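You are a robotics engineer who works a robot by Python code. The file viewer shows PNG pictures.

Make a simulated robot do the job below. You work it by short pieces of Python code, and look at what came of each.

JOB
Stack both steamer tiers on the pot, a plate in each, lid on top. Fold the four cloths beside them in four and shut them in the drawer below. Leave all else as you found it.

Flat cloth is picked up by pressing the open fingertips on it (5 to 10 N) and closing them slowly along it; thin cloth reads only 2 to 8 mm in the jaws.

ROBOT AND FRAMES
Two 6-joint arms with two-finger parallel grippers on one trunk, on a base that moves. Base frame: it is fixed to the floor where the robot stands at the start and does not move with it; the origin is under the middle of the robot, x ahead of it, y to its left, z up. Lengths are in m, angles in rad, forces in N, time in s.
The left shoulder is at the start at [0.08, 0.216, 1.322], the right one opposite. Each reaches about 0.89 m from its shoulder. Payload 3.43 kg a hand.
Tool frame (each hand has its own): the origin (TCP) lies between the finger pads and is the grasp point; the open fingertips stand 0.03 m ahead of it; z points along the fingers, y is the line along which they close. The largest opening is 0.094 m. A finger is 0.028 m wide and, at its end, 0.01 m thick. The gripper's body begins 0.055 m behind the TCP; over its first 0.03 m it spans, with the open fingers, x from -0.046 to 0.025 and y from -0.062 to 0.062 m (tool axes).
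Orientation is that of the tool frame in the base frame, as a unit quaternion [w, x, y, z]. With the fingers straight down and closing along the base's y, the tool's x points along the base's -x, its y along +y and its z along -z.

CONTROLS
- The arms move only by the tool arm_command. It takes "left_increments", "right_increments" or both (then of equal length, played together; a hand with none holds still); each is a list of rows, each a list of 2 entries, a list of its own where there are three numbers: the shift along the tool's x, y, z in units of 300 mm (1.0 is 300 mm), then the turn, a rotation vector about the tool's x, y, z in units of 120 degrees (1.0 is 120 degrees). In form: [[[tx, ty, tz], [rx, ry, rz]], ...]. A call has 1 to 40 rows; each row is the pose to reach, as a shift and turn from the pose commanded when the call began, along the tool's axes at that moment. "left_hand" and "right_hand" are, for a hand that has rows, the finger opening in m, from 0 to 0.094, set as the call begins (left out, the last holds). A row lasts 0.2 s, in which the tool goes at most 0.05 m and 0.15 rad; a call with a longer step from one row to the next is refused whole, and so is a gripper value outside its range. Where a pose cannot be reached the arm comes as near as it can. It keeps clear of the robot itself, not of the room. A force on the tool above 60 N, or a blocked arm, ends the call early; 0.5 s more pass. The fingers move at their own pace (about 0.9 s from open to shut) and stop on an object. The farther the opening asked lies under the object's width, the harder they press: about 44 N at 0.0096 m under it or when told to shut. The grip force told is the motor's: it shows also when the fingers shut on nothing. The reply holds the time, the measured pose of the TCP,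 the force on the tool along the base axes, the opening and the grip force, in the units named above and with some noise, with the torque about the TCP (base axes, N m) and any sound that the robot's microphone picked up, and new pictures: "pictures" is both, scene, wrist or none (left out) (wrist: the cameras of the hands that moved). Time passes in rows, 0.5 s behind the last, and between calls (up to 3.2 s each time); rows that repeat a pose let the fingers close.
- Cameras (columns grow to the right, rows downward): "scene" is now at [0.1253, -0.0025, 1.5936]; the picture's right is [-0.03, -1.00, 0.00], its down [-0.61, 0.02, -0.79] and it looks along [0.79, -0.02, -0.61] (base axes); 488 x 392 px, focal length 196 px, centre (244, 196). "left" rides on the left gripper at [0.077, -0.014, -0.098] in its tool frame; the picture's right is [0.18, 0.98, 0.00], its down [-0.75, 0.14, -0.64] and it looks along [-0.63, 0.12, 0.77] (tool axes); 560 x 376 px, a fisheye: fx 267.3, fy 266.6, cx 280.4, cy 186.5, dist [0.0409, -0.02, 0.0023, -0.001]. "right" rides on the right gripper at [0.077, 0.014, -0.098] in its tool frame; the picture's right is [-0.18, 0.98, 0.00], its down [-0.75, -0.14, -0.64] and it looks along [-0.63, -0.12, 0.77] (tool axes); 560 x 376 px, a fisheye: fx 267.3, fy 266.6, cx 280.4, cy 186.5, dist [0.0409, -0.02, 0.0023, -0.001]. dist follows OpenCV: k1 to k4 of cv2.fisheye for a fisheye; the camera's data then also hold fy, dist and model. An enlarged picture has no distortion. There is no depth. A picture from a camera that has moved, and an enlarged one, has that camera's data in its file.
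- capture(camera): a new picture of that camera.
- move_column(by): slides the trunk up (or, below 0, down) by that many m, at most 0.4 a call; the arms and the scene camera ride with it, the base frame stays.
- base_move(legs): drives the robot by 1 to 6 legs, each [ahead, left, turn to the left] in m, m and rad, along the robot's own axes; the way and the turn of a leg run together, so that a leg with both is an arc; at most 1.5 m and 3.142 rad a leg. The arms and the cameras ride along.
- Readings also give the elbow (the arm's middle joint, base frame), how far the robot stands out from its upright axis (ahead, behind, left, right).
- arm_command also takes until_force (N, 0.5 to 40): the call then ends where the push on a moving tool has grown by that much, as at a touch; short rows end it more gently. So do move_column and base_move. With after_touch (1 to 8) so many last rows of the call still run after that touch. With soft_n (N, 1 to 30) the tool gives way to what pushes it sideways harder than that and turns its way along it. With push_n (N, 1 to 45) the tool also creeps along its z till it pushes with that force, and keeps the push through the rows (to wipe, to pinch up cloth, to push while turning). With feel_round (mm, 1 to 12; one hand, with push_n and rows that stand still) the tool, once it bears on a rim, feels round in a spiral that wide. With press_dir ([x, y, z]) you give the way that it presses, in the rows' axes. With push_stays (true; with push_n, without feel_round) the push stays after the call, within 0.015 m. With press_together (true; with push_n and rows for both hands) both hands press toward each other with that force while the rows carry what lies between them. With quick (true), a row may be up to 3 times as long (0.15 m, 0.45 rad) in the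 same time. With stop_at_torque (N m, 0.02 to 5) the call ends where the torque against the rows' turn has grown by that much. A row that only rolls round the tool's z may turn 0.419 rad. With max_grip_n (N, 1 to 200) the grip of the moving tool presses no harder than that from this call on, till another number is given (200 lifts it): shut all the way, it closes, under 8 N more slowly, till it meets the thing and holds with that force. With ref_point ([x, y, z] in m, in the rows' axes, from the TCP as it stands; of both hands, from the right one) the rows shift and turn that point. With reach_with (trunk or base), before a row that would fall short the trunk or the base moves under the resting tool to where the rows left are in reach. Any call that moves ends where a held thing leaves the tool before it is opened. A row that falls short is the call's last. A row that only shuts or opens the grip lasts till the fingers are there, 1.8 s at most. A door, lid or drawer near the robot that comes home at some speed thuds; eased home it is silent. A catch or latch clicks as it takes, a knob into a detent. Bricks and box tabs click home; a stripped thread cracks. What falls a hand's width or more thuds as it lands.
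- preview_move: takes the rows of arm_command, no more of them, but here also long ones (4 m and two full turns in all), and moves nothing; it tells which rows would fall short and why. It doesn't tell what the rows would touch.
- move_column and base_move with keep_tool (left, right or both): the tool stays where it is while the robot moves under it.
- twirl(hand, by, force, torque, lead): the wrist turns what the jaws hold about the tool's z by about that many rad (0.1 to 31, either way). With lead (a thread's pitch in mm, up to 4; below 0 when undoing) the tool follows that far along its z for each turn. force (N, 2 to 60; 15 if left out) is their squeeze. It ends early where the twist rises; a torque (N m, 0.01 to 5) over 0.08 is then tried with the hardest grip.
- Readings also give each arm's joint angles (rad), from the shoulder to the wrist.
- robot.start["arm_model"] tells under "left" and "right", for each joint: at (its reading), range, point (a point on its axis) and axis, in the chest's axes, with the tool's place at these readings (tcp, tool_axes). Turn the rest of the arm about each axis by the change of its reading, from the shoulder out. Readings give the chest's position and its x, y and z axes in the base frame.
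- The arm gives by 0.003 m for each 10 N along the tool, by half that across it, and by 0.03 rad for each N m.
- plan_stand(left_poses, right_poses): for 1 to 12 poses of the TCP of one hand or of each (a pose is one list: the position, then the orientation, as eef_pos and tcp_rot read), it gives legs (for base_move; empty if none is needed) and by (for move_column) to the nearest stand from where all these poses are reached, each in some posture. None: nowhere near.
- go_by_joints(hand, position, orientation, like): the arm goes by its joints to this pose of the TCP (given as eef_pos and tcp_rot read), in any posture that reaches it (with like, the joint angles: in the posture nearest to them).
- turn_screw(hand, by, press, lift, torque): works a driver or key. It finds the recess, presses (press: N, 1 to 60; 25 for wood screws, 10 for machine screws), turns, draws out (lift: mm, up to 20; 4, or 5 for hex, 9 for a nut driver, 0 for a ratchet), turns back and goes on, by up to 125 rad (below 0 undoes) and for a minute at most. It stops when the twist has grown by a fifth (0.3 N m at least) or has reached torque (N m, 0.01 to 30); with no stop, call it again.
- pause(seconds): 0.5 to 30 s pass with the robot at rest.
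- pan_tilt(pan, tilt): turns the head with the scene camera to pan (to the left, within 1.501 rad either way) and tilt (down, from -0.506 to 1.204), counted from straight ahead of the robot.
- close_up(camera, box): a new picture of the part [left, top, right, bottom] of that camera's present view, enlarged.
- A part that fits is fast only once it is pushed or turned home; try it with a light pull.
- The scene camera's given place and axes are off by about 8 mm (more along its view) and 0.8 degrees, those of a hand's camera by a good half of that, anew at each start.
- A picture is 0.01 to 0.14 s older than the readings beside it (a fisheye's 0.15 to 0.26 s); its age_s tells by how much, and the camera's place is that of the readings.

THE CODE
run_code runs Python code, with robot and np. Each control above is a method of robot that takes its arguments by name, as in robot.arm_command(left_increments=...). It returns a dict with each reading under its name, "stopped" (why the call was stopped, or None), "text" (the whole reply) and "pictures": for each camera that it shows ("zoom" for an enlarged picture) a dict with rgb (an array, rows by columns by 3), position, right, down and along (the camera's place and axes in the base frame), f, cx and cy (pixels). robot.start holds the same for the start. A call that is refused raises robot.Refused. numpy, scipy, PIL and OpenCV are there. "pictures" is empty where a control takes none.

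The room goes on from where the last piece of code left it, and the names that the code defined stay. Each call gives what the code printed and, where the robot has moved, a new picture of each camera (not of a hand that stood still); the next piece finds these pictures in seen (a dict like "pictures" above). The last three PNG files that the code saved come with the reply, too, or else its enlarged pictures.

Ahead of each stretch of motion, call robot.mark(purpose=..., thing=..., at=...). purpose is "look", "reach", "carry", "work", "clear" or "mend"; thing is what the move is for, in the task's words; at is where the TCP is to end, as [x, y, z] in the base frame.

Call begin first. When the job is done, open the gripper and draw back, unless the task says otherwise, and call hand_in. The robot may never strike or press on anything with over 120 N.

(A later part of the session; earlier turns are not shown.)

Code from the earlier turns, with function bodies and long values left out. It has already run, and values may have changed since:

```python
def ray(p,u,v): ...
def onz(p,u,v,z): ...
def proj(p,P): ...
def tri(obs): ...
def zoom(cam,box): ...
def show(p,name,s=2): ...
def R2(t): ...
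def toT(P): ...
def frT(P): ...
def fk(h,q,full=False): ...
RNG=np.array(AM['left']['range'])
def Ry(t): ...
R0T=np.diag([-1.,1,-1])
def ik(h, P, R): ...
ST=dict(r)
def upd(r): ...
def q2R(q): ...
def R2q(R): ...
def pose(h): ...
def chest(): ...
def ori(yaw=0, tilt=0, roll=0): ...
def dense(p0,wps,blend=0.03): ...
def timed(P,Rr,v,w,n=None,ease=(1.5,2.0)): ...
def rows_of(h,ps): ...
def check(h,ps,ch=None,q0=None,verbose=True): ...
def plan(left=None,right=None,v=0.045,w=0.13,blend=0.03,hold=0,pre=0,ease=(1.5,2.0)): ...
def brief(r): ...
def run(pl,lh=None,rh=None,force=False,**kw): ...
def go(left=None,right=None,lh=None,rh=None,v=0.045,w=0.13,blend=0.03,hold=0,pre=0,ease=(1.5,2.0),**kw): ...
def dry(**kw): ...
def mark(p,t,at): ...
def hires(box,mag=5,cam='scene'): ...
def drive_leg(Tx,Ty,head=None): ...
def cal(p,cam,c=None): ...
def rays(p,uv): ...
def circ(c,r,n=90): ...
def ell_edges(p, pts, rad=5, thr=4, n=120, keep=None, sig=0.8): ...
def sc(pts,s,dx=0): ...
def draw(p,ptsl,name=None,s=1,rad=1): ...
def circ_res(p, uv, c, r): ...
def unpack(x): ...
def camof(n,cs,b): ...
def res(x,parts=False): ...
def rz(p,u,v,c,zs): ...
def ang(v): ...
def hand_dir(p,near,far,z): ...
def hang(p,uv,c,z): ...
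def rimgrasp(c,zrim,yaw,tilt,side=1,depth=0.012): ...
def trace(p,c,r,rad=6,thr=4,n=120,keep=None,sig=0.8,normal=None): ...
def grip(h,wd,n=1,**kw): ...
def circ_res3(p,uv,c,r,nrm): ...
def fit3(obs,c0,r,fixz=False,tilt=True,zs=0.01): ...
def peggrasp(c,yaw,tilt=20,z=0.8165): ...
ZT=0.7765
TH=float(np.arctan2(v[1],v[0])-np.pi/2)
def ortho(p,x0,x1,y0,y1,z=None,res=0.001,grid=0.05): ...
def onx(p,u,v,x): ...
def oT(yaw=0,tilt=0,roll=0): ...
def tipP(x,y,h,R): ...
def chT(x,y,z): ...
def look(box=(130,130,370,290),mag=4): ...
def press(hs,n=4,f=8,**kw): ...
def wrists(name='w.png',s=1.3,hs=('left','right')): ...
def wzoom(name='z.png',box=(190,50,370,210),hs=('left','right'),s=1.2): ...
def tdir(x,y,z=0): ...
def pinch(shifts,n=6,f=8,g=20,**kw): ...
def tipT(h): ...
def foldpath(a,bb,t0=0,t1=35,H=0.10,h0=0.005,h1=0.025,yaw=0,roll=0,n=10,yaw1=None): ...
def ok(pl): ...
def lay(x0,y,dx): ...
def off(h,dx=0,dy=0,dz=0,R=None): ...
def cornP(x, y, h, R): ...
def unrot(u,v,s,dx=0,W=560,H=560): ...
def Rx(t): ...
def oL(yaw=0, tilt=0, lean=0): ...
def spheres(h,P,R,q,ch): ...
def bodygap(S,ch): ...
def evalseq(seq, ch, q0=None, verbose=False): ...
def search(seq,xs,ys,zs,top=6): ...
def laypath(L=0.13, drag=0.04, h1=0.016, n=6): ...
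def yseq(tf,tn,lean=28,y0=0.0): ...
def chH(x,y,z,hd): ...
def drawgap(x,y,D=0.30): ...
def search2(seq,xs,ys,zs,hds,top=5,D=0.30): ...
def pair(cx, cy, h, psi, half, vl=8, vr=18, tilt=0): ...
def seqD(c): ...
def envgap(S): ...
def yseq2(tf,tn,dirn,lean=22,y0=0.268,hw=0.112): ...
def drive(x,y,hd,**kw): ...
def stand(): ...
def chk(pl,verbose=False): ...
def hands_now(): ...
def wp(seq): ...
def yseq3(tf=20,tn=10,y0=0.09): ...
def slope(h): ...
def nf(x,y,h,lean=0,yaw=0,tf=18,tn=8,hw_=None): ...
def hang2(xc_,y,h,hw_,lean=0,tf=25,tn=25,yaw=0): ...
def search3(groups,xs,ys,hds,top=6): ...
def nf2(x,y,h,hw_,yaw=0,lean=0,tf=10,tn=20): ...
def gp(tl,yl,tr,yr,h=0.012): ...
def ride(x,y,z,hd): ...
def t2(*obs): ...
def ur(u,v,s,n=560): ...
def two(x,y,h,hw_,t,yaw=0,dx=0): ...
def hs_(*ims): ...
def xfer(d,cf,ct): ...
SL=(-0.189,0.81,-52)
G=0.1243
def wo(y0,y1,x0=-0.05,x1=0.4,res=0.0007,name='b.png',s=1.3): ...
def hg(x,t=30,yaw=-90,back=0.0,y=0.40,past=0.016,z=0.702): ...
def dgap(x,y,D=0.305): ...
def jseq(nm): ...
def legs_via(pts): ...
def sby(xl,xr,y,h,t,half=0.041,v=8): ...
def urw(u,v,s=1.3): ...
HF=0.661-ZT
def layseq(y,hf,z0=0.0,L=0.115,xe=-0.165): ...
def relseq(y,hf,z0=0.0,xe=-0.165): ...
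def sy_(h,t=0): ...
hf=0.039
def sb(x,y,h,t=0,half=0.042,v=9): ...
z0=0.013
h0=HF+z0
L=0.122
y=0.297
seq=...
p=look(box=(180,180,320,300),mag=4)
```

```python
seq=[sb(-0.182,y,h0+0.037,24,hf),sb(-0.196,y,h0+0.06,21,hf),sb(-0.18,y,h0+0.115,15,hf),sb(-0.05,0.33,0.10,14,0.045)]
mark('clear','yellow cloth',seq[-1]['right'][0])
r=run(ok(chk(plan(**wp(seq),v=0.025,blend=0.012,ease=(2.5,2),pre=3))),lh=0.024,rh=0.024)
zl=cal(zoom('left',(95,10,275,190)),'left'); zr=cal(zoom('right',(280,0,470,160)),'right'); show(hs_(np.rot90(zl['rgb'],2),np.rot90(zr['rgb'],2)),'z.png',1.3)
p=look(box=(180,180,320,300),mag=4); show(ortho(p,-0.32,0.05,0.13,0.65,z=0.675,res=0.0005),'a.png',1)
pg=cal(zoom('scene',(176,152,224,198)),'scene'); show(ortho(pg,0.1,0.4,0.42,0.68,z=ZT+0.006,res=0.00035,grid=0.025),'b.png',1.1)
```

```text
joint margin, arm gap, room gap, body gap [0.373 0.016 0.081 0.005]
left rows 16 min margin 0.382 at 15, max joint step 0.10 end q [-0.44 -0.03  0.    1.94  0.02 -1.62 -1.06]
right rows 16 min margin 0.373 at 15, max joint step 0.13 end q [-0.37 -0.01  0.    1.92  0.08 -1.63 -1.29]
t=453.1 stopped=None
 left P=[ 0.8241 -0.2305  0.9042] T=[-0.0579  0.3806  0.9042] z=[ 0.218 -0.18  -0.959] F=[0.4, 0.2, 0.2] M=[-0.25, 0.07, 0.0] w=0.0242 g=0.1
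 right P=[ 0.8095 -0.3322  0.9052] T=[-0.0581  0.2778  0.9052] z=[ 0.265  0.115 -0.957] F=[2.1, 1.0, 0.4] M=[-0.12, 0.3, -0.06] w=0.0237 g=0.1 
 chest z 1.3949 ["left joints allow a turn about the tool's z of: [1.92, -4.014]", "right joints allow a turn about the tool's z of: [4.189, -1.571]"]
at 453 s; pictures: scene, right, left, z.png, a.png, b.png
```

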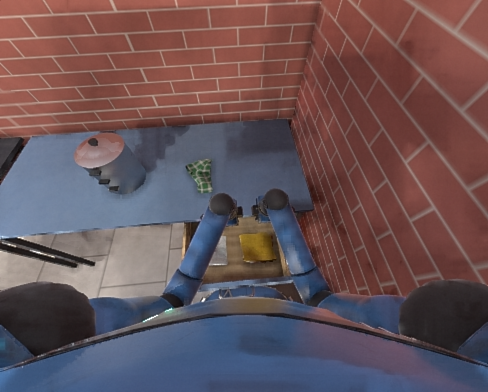

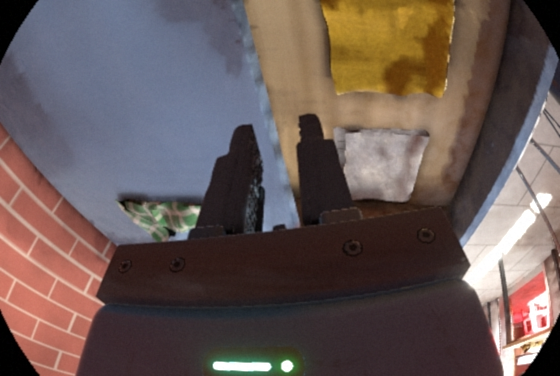

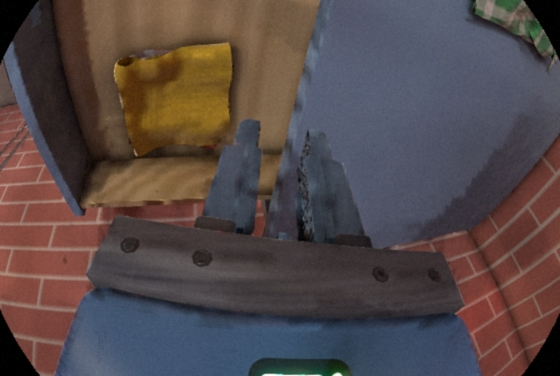

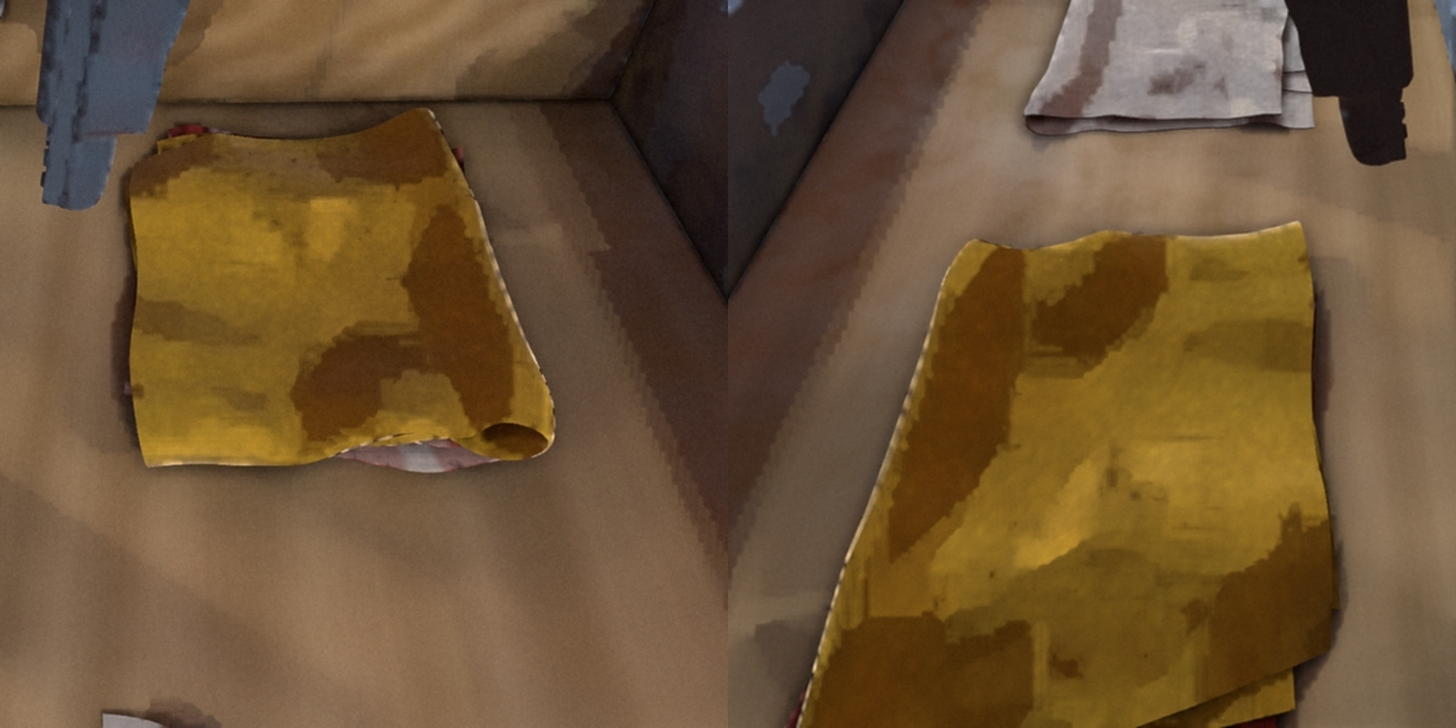

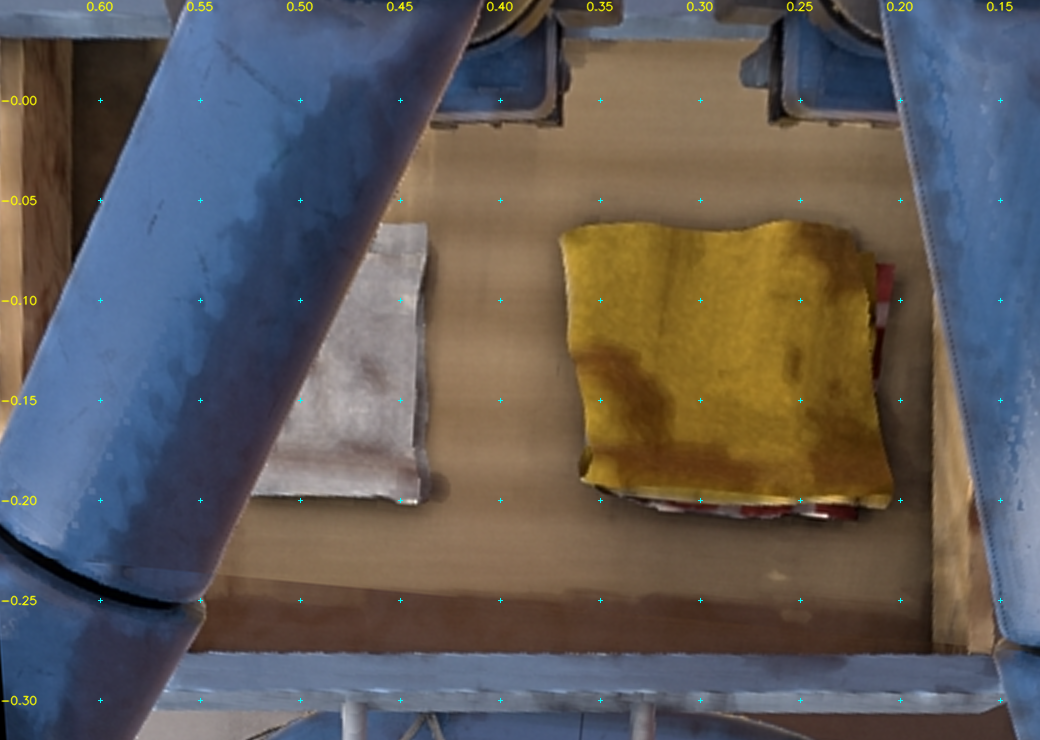

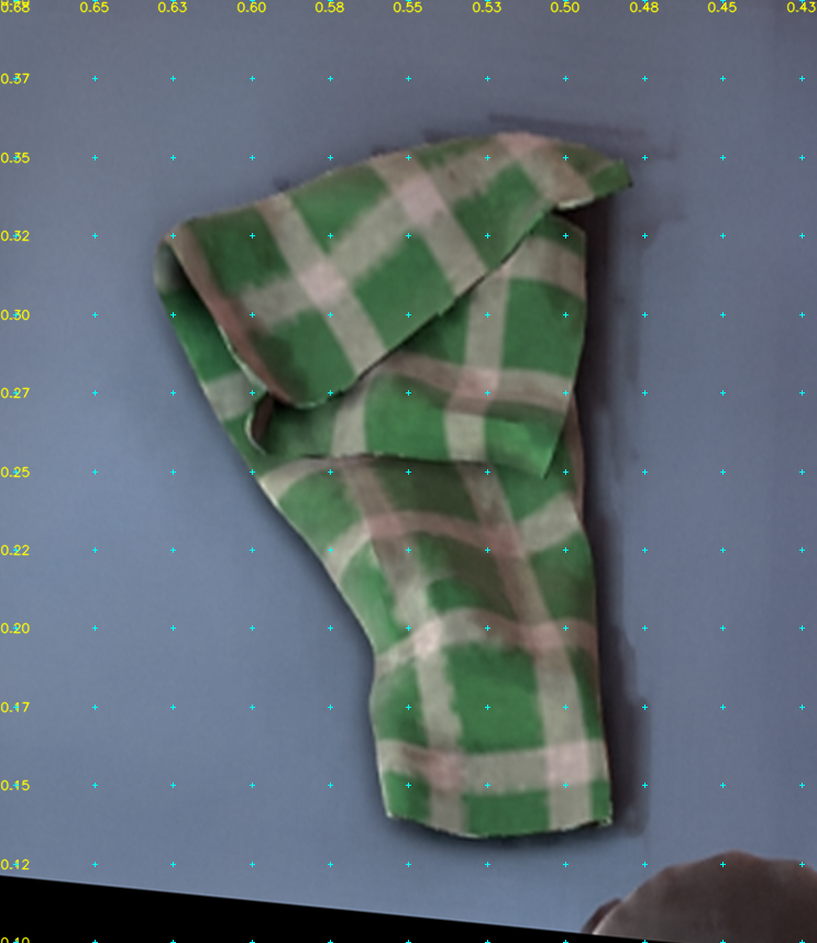

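```python
for z in (1.38,1.42,1.46,1.5):
    c=chH(SL[0],SL[1],z,SL[2])
    print(z,'L',[(yw,t,np.round(evalseq([{'left':cornP(0.335,0.495,0.006,oT(yw,t))}],c),2).tolist()) for yw in(-215,-195,-35) for t in(-10,0,10)])
    print(z,'R',[(yw,t,np.round(evalseq([{'right':cornP(0.262,0.515,0.008,oT(yw,t))}],c),2).tolist()) for yw in(90,70,-90) for t in(-8,0,8)])
```

```text
1.38 L [(-215, -10, [0.17, 9.0, 0.07, 0.07]), (-215, 0, [0.15, 9.0, 0.07, 0.08]), (-215, 10, [0.14, 9.0, 0.08, 0.09]), (-195, -10, [0.54, 9.0, 0.07, 0.07]), (-195, 0, [0.45, 9.0, 0.07, 0.08]), (-195, 10, [0.35, 9.0, 0.08, 0.09]), (-35, -10, [0.34, 9.0, 0.08, 0.09]), (-35, 0, [0.45, 9.0, 0.07, 0.08]), (-35, 10, [0.58, 9.0, 0.07, 0.07])]
1.38 R [(90, -8, [0.22, 9.0, 0.08, 0.03]), (90, 0, [0.14, 9.0, 0.08, 0.03]), (90, 8, [-1, 9, 9, 9]), (70, -8, [-1, 9, 9, 9]), (70, 0, [0.14, 9.0, 0.08, 0.03]), (70, 8, [0.22, 9.0, 0.09, 0.03]), (-90, -8, [-1, 9, 9, 9]), (-90, 0, [0.14, 9.0, 0.08, 0.03]), (-90, 8, [0.22, 9.0, 0.09, 0.03])]
1.42 L [(-215, -10, [0.18, 9.0, 0.08, 0.07]), (-215, 0, [0.15, 9.0, 0.08, 0.08]), (-215, 10, [0.13, 9.0, 0.08, 0.09]), (-195, -10, [0.55, 9.0, 0.08, 0.07]), (-195, 0, [0.5, 9.0, 0.08, 0.08]), (-195, 10, [0.45, 9.0, 0.08, 0.09]), (-35, -10, [0.5, 9.0, 0.08, 0.09]), (-35, 0, [0.59, 9.0, 0.08, 0.08]), (-35, 10, [0.71, 9.0, 0.08, 0.07])]
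1.42 R [(90, -8, [-1, 9, 9, 9]), (90, 0, [-1, 9, 9, 9]), (90, 8, [-1, 9, 9, 9]), (70, -8, [-1, 9, 9, 9]), (70, 0, [-1, 9, 9, 9]), (70, 8, [-1, 9, 9, 9]), (-90, -8, [-1, 9, 9, 9]), (-90, 0, [-1, 9, 9, 9]), (-90, 8, [-1, 9, 9, 9])]
1.46 L [(-215, -10, [0.19, 9.0, 0.08, 0.07]), (-215, 0, [0.15, 9.0, 0.08, 0.08]), (-215, 10, [0.12, 9.0, 0.08, 0.1]), (-195, -10, [0.57, 9.0, 0.08, 0.07]), (-195, 0, [0.5, 9.0, 0.08, 0.08]), (-195, 10, [0.29, 9.0, 0.08, 0.1]), (-35, -10, [0.21, 9.0, 0.08, 0.1]), (-35, 0, [0.53, 9.0, 0.08, 0.08]), (-35, 10, [0.71, 9.0, 0.08, 0.07])]
1.46 R [(90, -8, [-1, 9, 9, 9]), (90, 0, [-1, 9, 9, 9]), (90, 8, [-1, 9, 9, 9]), (70, -8, [-1, 9, 9, 9]), (70, 0, [-1, 9, 9, 9]), (70, 8, [-1, 9, 9, 9]), (-90, -8, [-1, 9, 9, 9]), (-90, 0, [-1, 9, 9, 9]), (-90, 8, [-1, 9, 9, 9])]
1.5 L [(-215, -10, [0.2, 9.0, 0.08, 0.08]), (-215, 0, [-1, 9, 9, 9]), (-215, 10, [-1, 9, 9, 9]), (-195, -10, [0.36, 9.0, 0.08, 0.08]), (-195, 0, [-1, 9, 9, 9]), (-195, 10, [-1, 9, 9, 9]), (-35, -10, [-1, 9, 9, 9]), (-35, 0, [-1, 9, 9, 9]), (-35, 10, [0.41, 9.0, 0.08, 0.08])]
1.5 R [(90, -8, [-1, 9, 9, 9]), (90, 0, [-1, 9, 9, 9]), (90, 8, [-1, 9, 9, 9]), (70, -8, [-1, 9, 9, 9]), (70, 0, [-1, 9, 9, 9]), (70, 8, [-1, 9, 9, 9]), (-90, -8, [-1, 9, 9, 9]), (-90, 0, [-1, 9, 9, 9]), (-90, 8, [-1, 9, 9, 9])]
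at 453 s; pictures: none, as the robot has not moved
```

```python
print(stand(), tipT('left'), tipT('right'))
p=look((130,100,370,290),4)
show(p['rgb'],'a.png',1)
show(ortho(p,-0.05,0.5,0.25,0.85,res=0.0007),'b.png',1.2)
```

```text
[-0.5008  0.3709 -4.7491] [-0.0507  0.3761  0.8754] [-0.0507  0.2824  0.8765]
at 453 s; pictures: a.png, b.png
```

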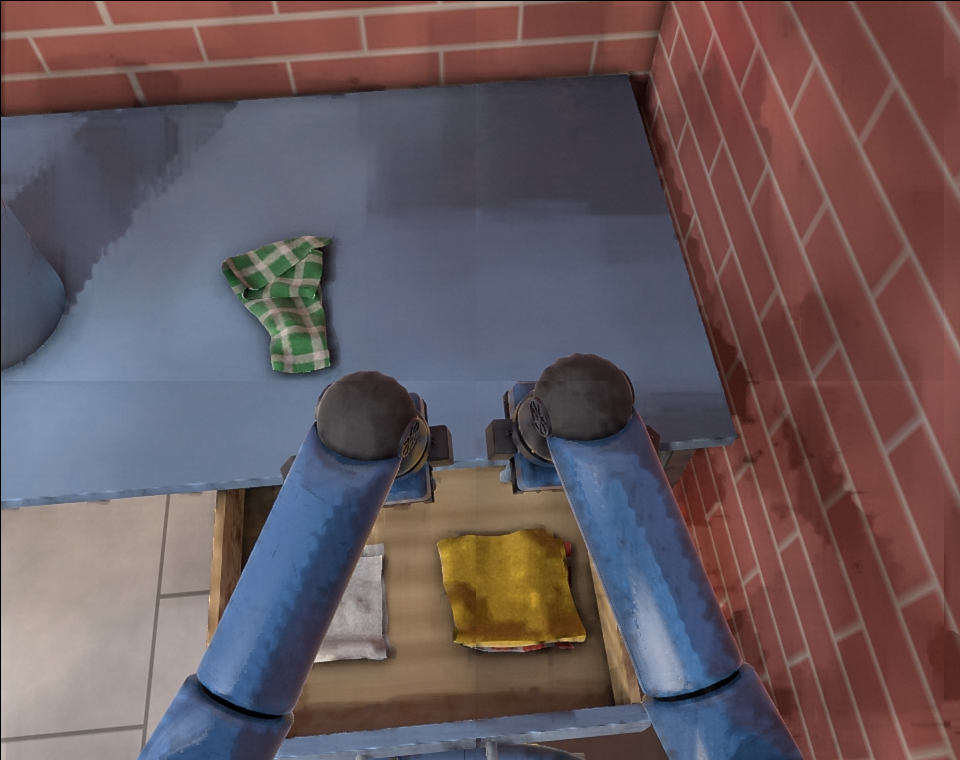

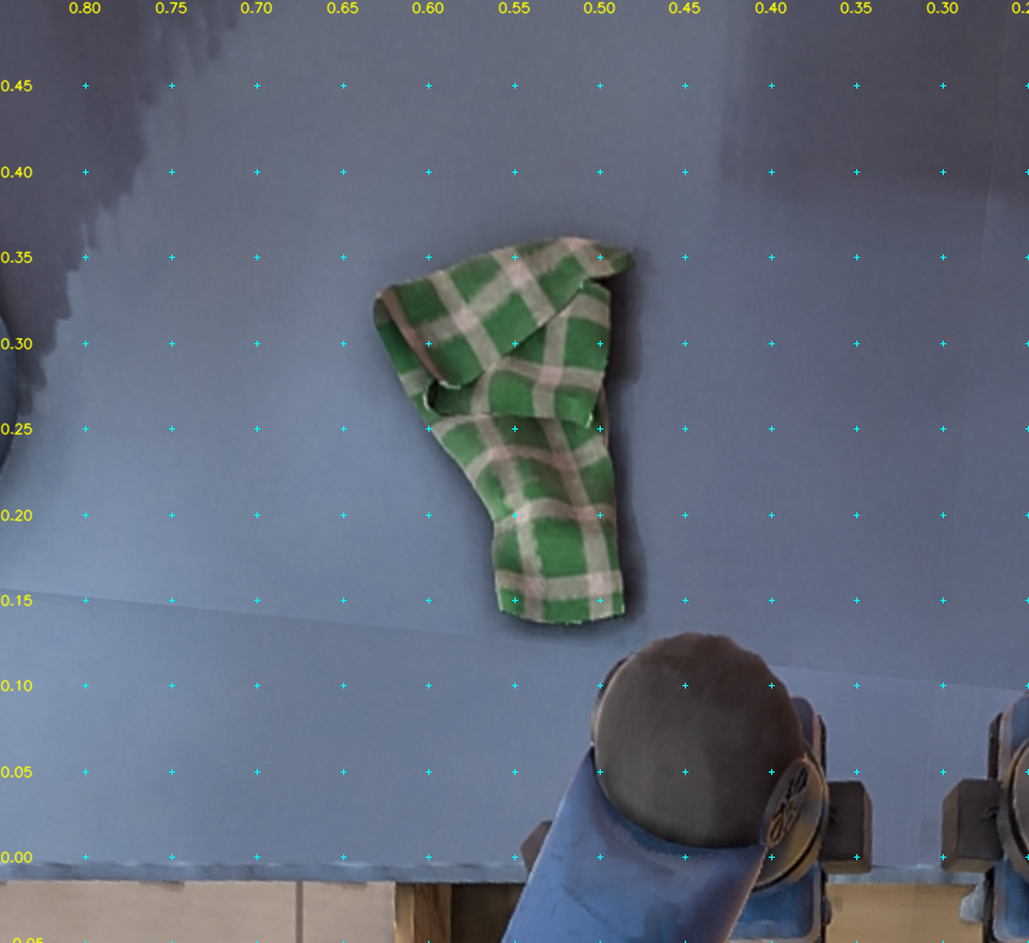

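```python
p6=cal(hires([175,150,225,200],6),'scene')
z=zoom('scene',[178,152,222,198]); show(z['rgb'],'a.png',2.0)
show(ortho(p6,0.10,0.40,0.44,0.68,res=0.0003,grid=0.02),'b.png',1.0)
ps=wrists('w.png',1.3)
print(ST['robot x, y, heading'], ST['left_joint angles'], ST['right_joint angles'], G)
print(robot.pause.__doc__ if hasattr(robot.pause,'__doc__') else '')
```

```text
[0.3842, -0.1778, -0.224] [-0.442, -0.031, 0.0, 1.937, 0.005, -1.618, -1.059] [-0.372, -0.021, 0.0, 1.929, 0.075, -1.621, -1.286] 0.1243
None
at 453 s; pictures: a.png, b.png, w.png
```

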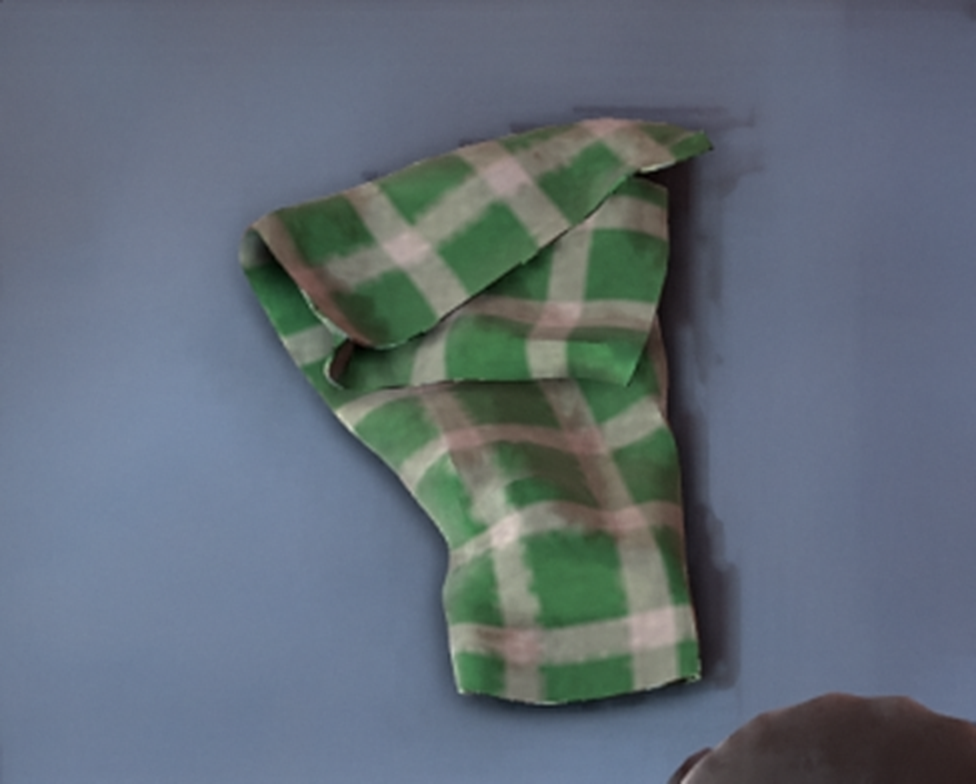

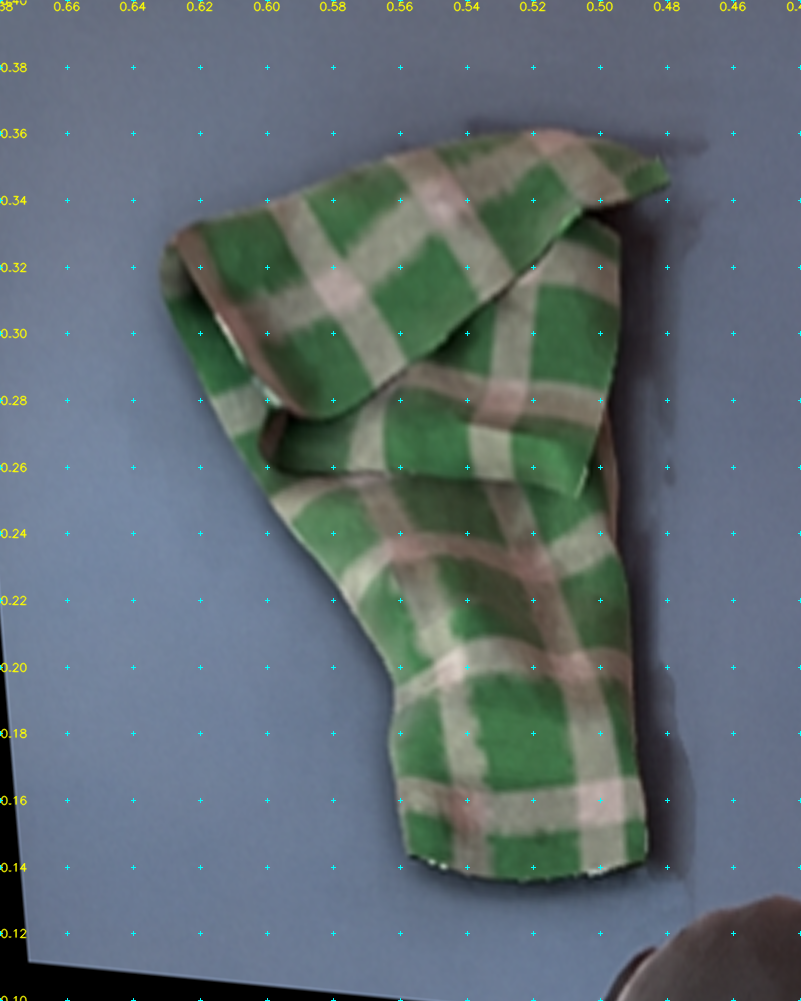

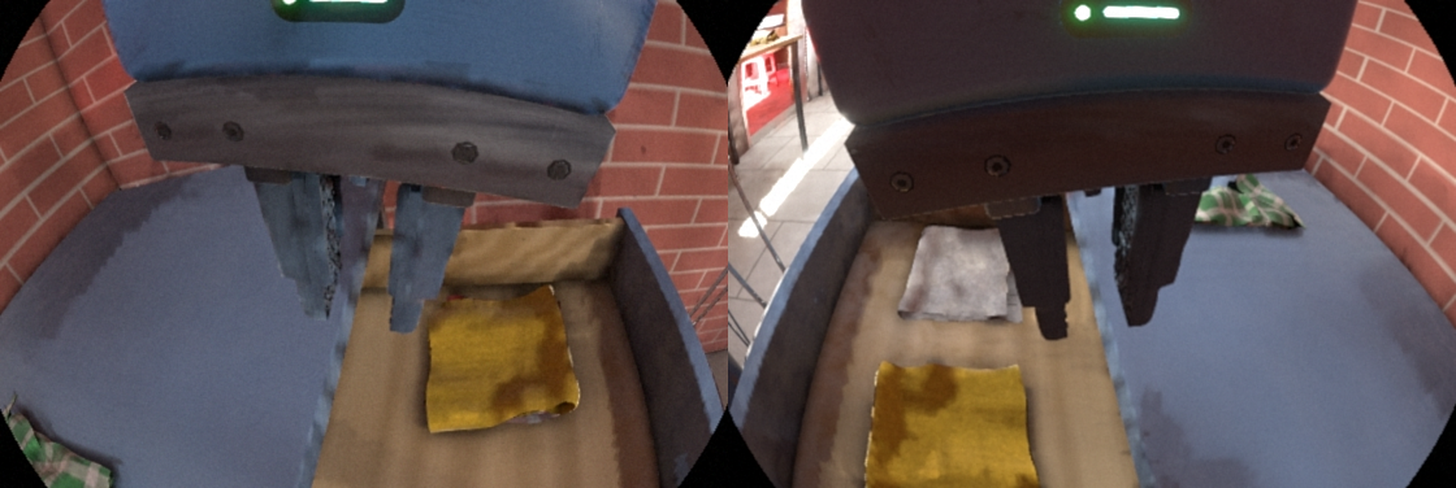

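```python
print(SL, ST.get('stands out'), [k for k in ST.keys()])
for hd in(-52,-46,-40):
  for z in(1.33,1.36,1.395):
    ch=chH(-0.189,0.81,z,hd); o=[]
    for yl,tl,yr,tr in((-200,15,80,0),(-200,15,45,10),(-195,10,0,12),(-210,15,60,10)):
        RL=R2(TH+np.radians(yl+180))@Ry(np.radians(tl))@R2(-np.pi)@R0T
        RR=R2(TH+np.radians(yr))@Ry(-np.radians(tr))@R0T
        d={'left':tipP(0.34,0.49,0.005,RL),'right':tipP(0.265,0.52,0.012,RR)}
        o.append(np.round(evalseq([d],ch),3))
    print(hd,z,*o)
```

```text
(-0.189, 0.81, -52) [0.48, 0.39, 0.37, 0.36] ['stopped', 'text', 'time', 'left_eef_pos', 'left_tcp_rot', 'left_contact_force', 'left_torque', 'left_width', 'left_grasp_force', 'left_joint angles', 'left_elbow', 'right_eef_pos', 'right_tcp_rot', 'right_contact_force', 'right_torque', 'right_width', 'right_grasp_force', 'right_joint angles', 'right_elbow', 'trunk travel left (down, up)', 'robot x, y, heading', 'stands out', 'chest position', 'chest axes', 'head pan, tilt', 'pictures', "left joints allow a turn about the tool's z of", "right joints allow a turn about the tool's z of", 'left_mean force', 'right_mean force', 'stopped in row 7 (left hand)', 'stopped in row 11 (right hand)', 'stopped in row 11 (left hand)']
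-52 1.33 [ 0.216 -0.028  0.079  0.024] [0.216 0.012 0.079 0.025] [0.236 0.004 0.074 0.016] [0.205 0.002 0.079 0.028]
-52 1.36 [ 0.329 -0.027  0.079  0.027] [0.329 0.013 0.079 0.026] [0.338 0.006 0.081 0.017] [0.194 0.003 0.079 0.03 ]
-52 1.395 [-1.     9.     0.079  0.107] [0.331 0.016 0.079 0.03 ] [0.441 0.01  0.081 0.018] [0.179 0.007 0.079 0.037]
-46 1.33 [ 0.296 -0.026  0.079  0.029] [0.296 0.014 0.079 0.031] [0.297 0.007 0.075 0.023] [0.212 0.004 0.079 0.033]
-46 1.36 [ 0.354 -0.021  0.079  0.03 ] [0.354 0.016 0.079 0.031] [0.41  0.009 0.081 0.023] [0.198 0.007 0.079 0.034]
-46 1.395 [-1.     9.     0.088  0.033] [-1.     9.     0.088  0.033] [0.376 0.016 0.081 0.024] [-1.     9.     0.088  0.037]
-40 1.33 [ 0.287 -0.021  0.079  0.034] [0.287 0.016 0.079 0.037] [0.381 0.01  0.081 0.03 ] [0.189 0.007 0.079 0.039]
-40 1.36 [-1.     9.     0.088  0.035] [-1.     9.     0.088  0.037] [0.362 0.015 0.081 0.03 ] [-1.     9.     0.088  0.039]
-40 1.395 [-1.     9.     0.088  0.036] [-1.     9.     0.088  0.038] [-1.     9.     0.088  0.031] [-1.     9.     0.088  0.041]
at 453 s; pictures: none, as the robot has not moved
```

```python
pts=[(-0.50,0.60,-5),(-0.46,0.80,-25),(-0.189,0.81,-52)]
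for p_ in pts:
    d,c=ride(p_[0],p_[1],chest()[0][2],p_[2]); print(p_,round(dgap(p_[0],p_[1]),3),[np.round(toT(d[h][0]+0.03*d[h][1][:,2]),3) for h in d],np.round(evalseq([d],c),3))
mark('mend','green cloth',d['left'][0])
r=upd(robot.base_move(legs=legs_via(pts))); brief(r); print(stand())
p=look((130,100,370,290),4)
show(p['rgb'],'a.png',1)
show(ortho(p,0.0,0.5,0.30,0.80,res=0.0006),'b.png',1.1)
```

```text
(-0.5, 0.6, -5) 0.197 [array([-0.053,  0.603,  0.875]), array([-0.053,  0.509,  0.876])] [0.378 0.029 0.185 0.047]
(-0.46, 0.8, -25) 0.22 [array([-0.039,  0.65 ,  0.875]), array([-0.071,  0.562,  0.876])] [0.378 0.029 0.18  0.047]
(-0.189, 0.81, -52) 0.163 [array([0.118, 0.485, 0.875]), array([0.049, 0.421, 0.876])] [0.378 0.029 0.085 0.047]
t=458.6 stopped=None
 left P=[ 1.015 -0.144  0.905] T=[0.1189 0.4931 0.905 ] z=[ 0.016 -0.277 -0.961] F=[0.5, -1.3, 0.5] M=[0.04, 0.02, -0.09] w=0.0242 g=0.0
 right P=[ 0.9305 -0.2025  0.9058] T=[0.0435 0.4233 0.9058] z=[ 0.262 -0.111 -0.959] F=[0.1, -0.9, 0.0] M=[0.28, -0.02, 0.1] w=0.0237 g=0.0 
 chest z 1.395 
[ -0.1869   0.8071 -52.19  ]
at 459 s; pictures: scene, right, left, a.png, b.png
```

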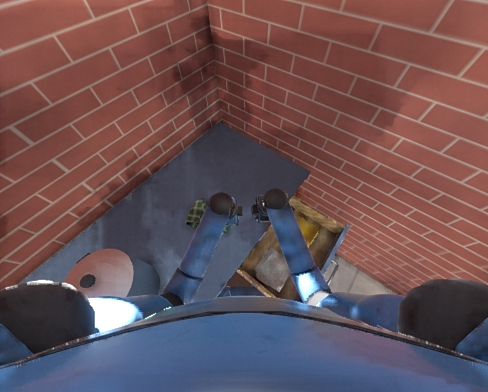

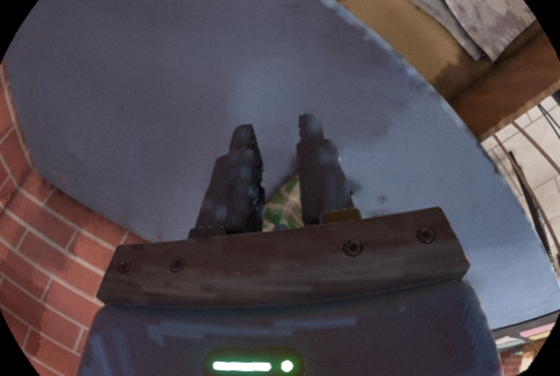

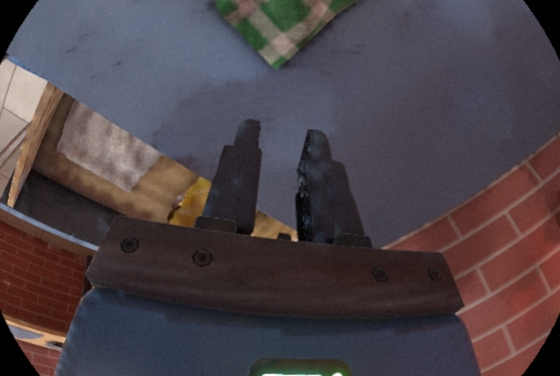

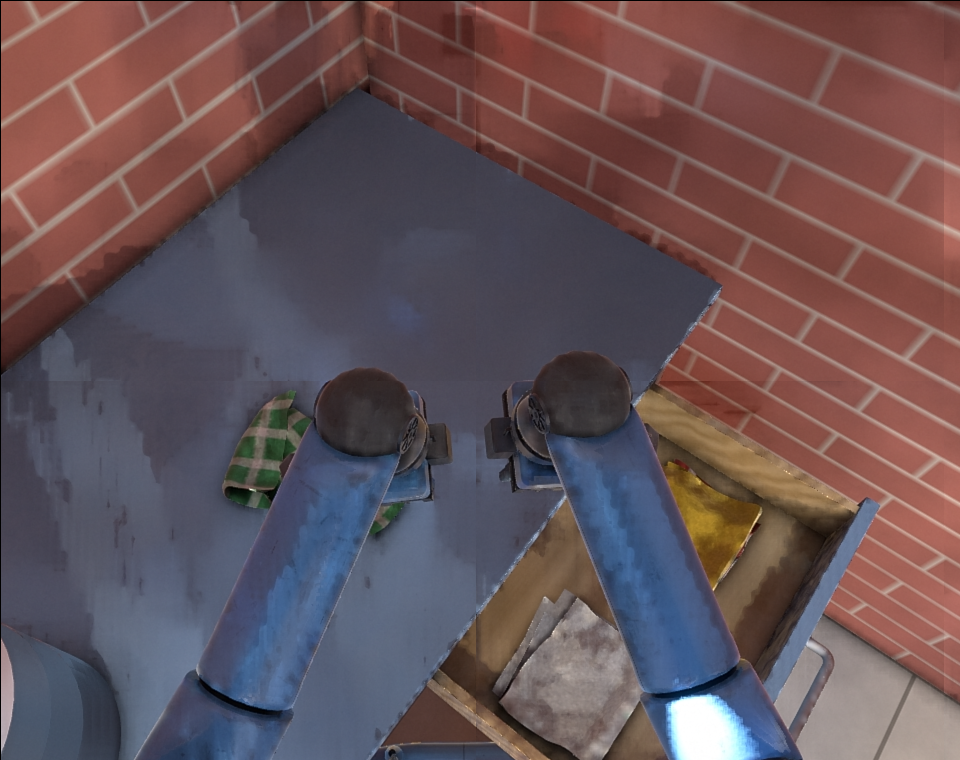

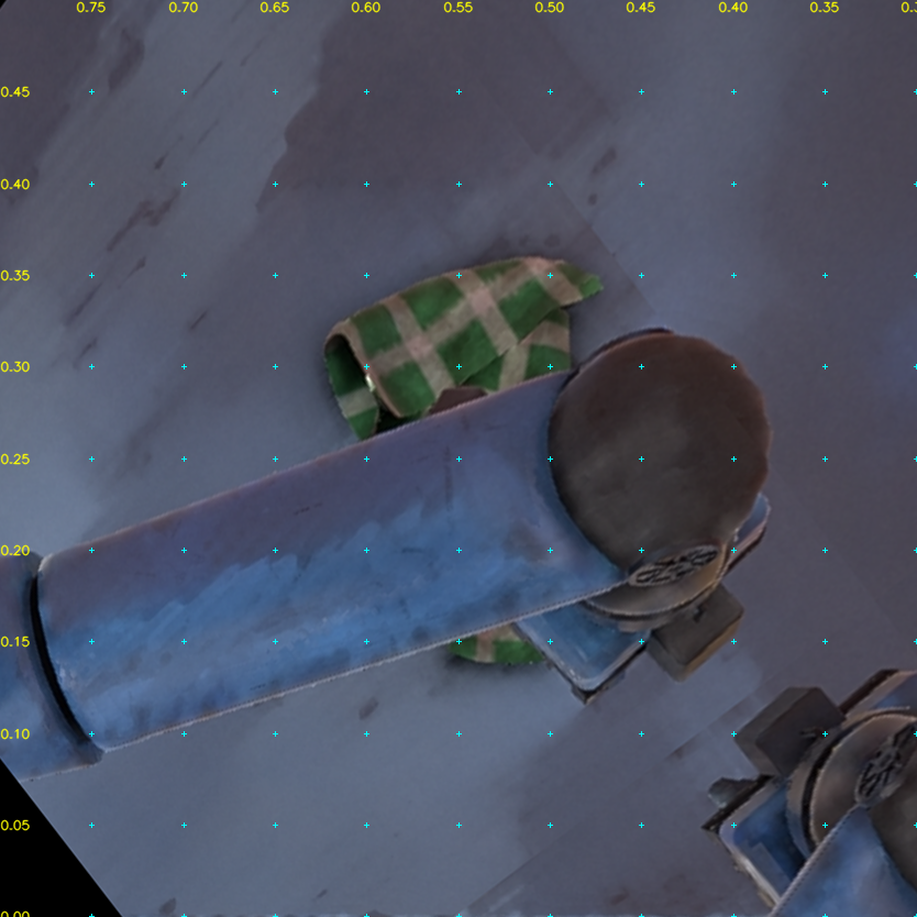

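```python
S0=stand()
def oY(yaw,t=0):
    # hand turned by yaw, wrist leaning by t toward its own camera side
    return R2(TH+np.radians(yaw))@Ry(-np.radians(t))@R0T
def nf3(x,y,h,hw_,yaw=0,lean=0,tf=10,tn=20):
    u=np.array([np.cos(np.radians(yaw)),np.sin(np.radians(yaw))]); Rl=R2(TH+np.radians(yaw))@Rx(-np.radians(lean))
    return {'left':tipP(x+hw_*u[0],y+hw_*u[1],h,Rl@Ry(-np.radians(tf))@R0T),'right':tipP(x-hw_*u[0],y-hw_*u[1],h,Rl@Ry(-np.radians(tn))@R0T)}
print(RNG)
for z in(1.33,1.36,1.395,1.43):
    ch=chH(S0[0],S0[1],z,S0[2])
    print(z,'left',[(yl,round(evalseq([{'left':tipP(0.335,0.487,0.003,oY(yl,0))}],ch)[0],2)) for yl in(-270,-250,-233,-215,-100,-75,-50)])
    print(z,'right',[(yr,round(evalseq([{'right':tipP(0.262,0.526,0.012,oY(yr,0))}],ch)[0],2)) for yr in(30,45,60,75,90)])
for f in(nf2,nf3):
    A=[f(0.178,0.435,0.32,G,0,-4,30,36),f(0.178,0.447,0.29,G,0,-4,26,32),f(0.178,0.48,0.255,G,0,-4,24,28),f(0.178,0.555,0.19,G,0,-4,20,20),f(0.178,0.62,0.124,G,0,-5,16,15)]
    print(f.__name__,evalseq(A,chH(S0[0],S0[1],1.504,S0[2]),verbose=True))
def desc(d):
    o=[]
    for h in('left','right'):
        P,R=d[h]; T=toT(P+0.03*R[:,2]); z=R2(-TH)@R[:,2]; o.append((np.round(T-[0,0,ZT],3).tolist(),np.round([np.degrees(np.arcsin(z[0])),np.degrees(np.arctan2(-z[1],-z[2]))],0).tolist()))
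    return o
for nme in('gA','gB','gC','c1'):
    print(nme)
    for d in globals()[nme]: print('  ',desc(d))
```

```text
[[-1.8675  1.8675]
 [-1.1519  2.1642]
 [ 0.      0.    ]
 [ 0.0349  2.5656]
 [-2.8623  2.8623]
 [-2.0071  2.0071]
 [-3.002   3.002 ]]
1.33 left [(-270, np.float64(0.3)), (-250, np.float64(0.17)), (-233, np.float64(-0.12)), (-215, np.float64(0.16)), (-100, np.float64(0.3)), (-75, np.float64(0.3)), (-50, np.float64(0.3))]
1.33 right [(30, np.float64(0.48)), (45, np.float64(0.48)), (60, np.float64(0.48)), (75, np.float64(0.48)), (90, np.float64(0.48))]
1.36 left [(-270, np.float64(0.39)), (-250, np.float64(0.17)), (-233, np.float64(-0.12)), (-215, np.float64(0.16)), (-100, np.float64(0.39)), (-75, np.float64(0.39)), (-50, np.float64(0.39))]
1.36 right [(30, np.float64(0.45)), (45, np.float64(0.45)), (60, np.float64(0.45)), (75, np.float64(0.45)), (90, np.float64(0.45))]
1.395 left [(-270, np.float64(0.51)), (-250, np.float64(0.17)), (-233, np.float64(-0.12)), (-215, np.float64(0.16)), (-100, np.float64(0.51)), (-75, np.float64(0.51)), (-50, np.float64(0.51))]
1.395 right [(30, np.int64(-1)), (45, np.int64(-1)), (60, np.int64(-1)), (75, np.int64(-1)), (90, np.int64(-1))]
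1.43 left [(-270, np.float64(0.52)), (-250, np.float64(0.17)), (-233, np.float64(-0.12)), (-215, np.float64(0.16)), (-100, np.float64(0.65)), (-75, np.float64(0.65)), (-50, np.float64(0.65))]
1.43 right [(30, np.int64(-1)), (45, np.int64(-1)), (60, np.int64(-1)), (75, np.int64(-1)), (90, np.int64(-1))]
[0.124 0.102 0.185 0.05 ] {'left': [-0.34, 0.42, 0.0, 1.63, -0.55, -1.88, -2.11], 'right': [-0.21, -0.07, 0.0, 2.24, 0.44, -1.69, -0.52]}
[0.149 0.108 0.172 0.051] {'left': [-0.3, 0.38, 0.0, 1.61, -0.47, -1.86, -2.09], 'right': [-0.27, -0.09, 0.0, 2.19, 0.38, -1.66, -0.51]}
[0.196 0.106 0.147 0.05 ] {'left': [-0.26, 0.28, 0.0, 1.66, -0.42, -1.81, -2.1], 'right': [-0.38, -0.14, 0.0, 2.14, 0.29, -1.6, -0.44]}
[0.313 0.098 0.114 0.033] {'left': [-0.15, 0.09, 0.0, 1.73, -0.34, -1.69, -2.14], 'right': [-0.66, -0.17, 0.0, 2.01, 0.15, -1.51, -0.22]}
[0.461 0.096 0.11  0.012] {'left': [-0.02, -0.03, 0.0, 1.68, -0.27, -1.55, -2.21], 'right': [-0.87, -0.15, 0.0, 1.8, 0.1, -1.39, -0.03]}
nf2 [0.1235 0.0961 0.1095 0.0122]
[0.124 0.102 0.185 0.05 ] {'left': [-0.34, 0.42, 0.0, 1.63, -0.55, -1.88, 1.01], 'right': [-0.21, -0.07, 0.0, 2.24, 0.44, -1.69, -0.52]}
[0.149 0.108 0.172 0.051] {'left': [-0.3, 0.38, 0.0, 1.61, -0.47, -1.86, 1.03], 'right': [-0.27, -0.09, 0.0, 2.19, 0.38, -1.66, -0.51]}
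[0.196 0.106 0.147 0.05 ] {'left': [-0.26, 0.28, 0.0, 1.66, -0.42, -1.81, 1.03], 'right': [-0.38, -0.14, 0.0, 2.14, 0.29, -1.6, -0.44]}
[0.313 0.098 0.114 0.033] {'left': [-0.15, 0.09, 0.0, 1.73, -0.34, -1.69, 0.98], 'right': [-0.66, -0.17, 0.0, 2.01, 0.15, -1.51, -0.22]}
[0.461 0.096 0.11  0.012] {'left': [-0.02, -0.03, 0.0, 1.68, -0.27, -1.55, 0.91], 'right': [-0.87, -0.15, 0.0, 1.8, 0.1, -1.39, -0.03]}
nf3 [0.1235 0.0961 0.1095 0.0122]
gA
   [([0.302, 0.447, 0.29], [26.0, -4.0]), ([0.054, 0.447, 0.29], [32.0, -4.0])]
   [([0.302, 0.48, 0.255], [24.0, -4.0]), ([0.054, 0.48, 0.255], [28.0, -4.0])]
   [([0.302, 0.555, 0.19], [20.0, -4.0]), ([0.054, 0.555, 0.19], [20.0, -4.0])]
   [([0.302, 0.62, 0.124], [16.0, -5.0]), ([0.054, 0.62, 0.124], [15.0, -5.0])]
gB
   [([0.301, 0.598, 0.112], [17.0, -8.0]), ([0.053, 0.598, 0.112], [14.0, -8.0])]
   [([0.3, 0.549, 0.076], [18.0, -12.0]), ([0.052, 0.551, 0.076], [13.0, -12.0])]
gC
   [([0.298, 0.513, 0.05], [19.0, -22.0]), ([0.05, 0.517, 0.05], [12.0, -22.0])]
   [([0.297, 0.49, 0.031], [20.0, -31.0]), ([0.049, 0.494, 0.031], [11.0, -31.0])]
   [([0.296, 0.475, 0.02], [20.0, -37.0]), ([0.048, 0.479, 0.02], [9.0, -37.0])]
c1
   [([0.295, 0.46, 0.036], [20.0, -33.0]), ([0.047, 0.464, 0.036], [9.0, -33.0])]
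   [([0.298, 0.462, 0.07], [21.0, -24.0]), ([0.05, 0.466, 0.07], [10.0, -24.0])]
   [([0.302, 0.478, 0.1], [24.0, -19.0]), ([0.054, 0.478, 0.1], [16.0, -19.0])]
at 459 s; pictures: none, as the robot has not moved
```

```python
L1_=tipP(0.335,0.485,0.10,oY(-75,0)); R1_=tipP(0.165,0.49,0.11,oY(65,0))
mark('reach','green cloth corners',L1_[0])
pl=ok(chk(plan(left=[L1_],right=[R1_],v=0.035,w=0.14,hold=0)))
r=run(pl,lh=0.04,rh=0.024)
r=upd(robot.move_column(by=-0.04)); brief(r)
ps=wrists('w.png',1.3); pz=wzoom('z.png',(170,20,390,200),s=1.2)
print(tipT('left'),tipT('right'))
```

```text
joint margin, arm gap, room gap, body gap [0.166 0.015 0.078 0.022]
left rows 10 min margin 0.211 at 8, max joint step 0.09 end q [-0.01  0.41  0.    1.38  0.   -1.8  -0.39]
right rows 10 min margin 0.166 at 9, max joint step 0.08 end q [-0.65  0.39  0.    1.45  0.   -1.84 -1.39]
t=461.7 stopped=None
 left P=[ 1.2286 -0.1832  0.9053] T=[0.3359 0.4843 0.9053] z=[-0.003 -0.    -1.   ] F=[-0.4, -0.1, -0.4] M=[-0.14, -0.17, -0.11] w=0.0402 g=0.1
 right P=[ 1.0616 -0.1543  0.9152] T=[0.1665 0.4894 0.9152] z=[-0.002 -0.001 -1.   ] F=[0.9, -1.6, -0.2] M=[0.29, 0.05, 0.01] w=0.0237 g=0.0 
 chest z 1.3949 ["left joints allow a turn about the tool's z of: [2.618, -3.316]", "right joints allow a turn about the tool's z of: [4.363, -1.571]"]
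t=462.8 stopped=None
 left P=[ 1.2287 -0.1829  0.8661] T=[0.336  0.4846 0.8661] z=[-0.003 -0.    -1.   ] F=[0.7, 1.5, -0.8] M=[-0.33, 0.15, -0.08] w=0.0402 g=0.1
 right P=[ 1.0618 -0.1544  0.8761] T=[0.1667 0.4894 0.8761] z=[-0.002 -0.001 -1.   ] F=[0.6, -0.3, 1.1] M=[0.13, 0.08, -0.02] w=0.0237 g=0.0 
 chest z 1.3553 
[0.3359 0.4846 0.8361] [0.1667 0.4893 0.8461]
at 463 s; pictures: scene, right, left, w.png, z.png
```

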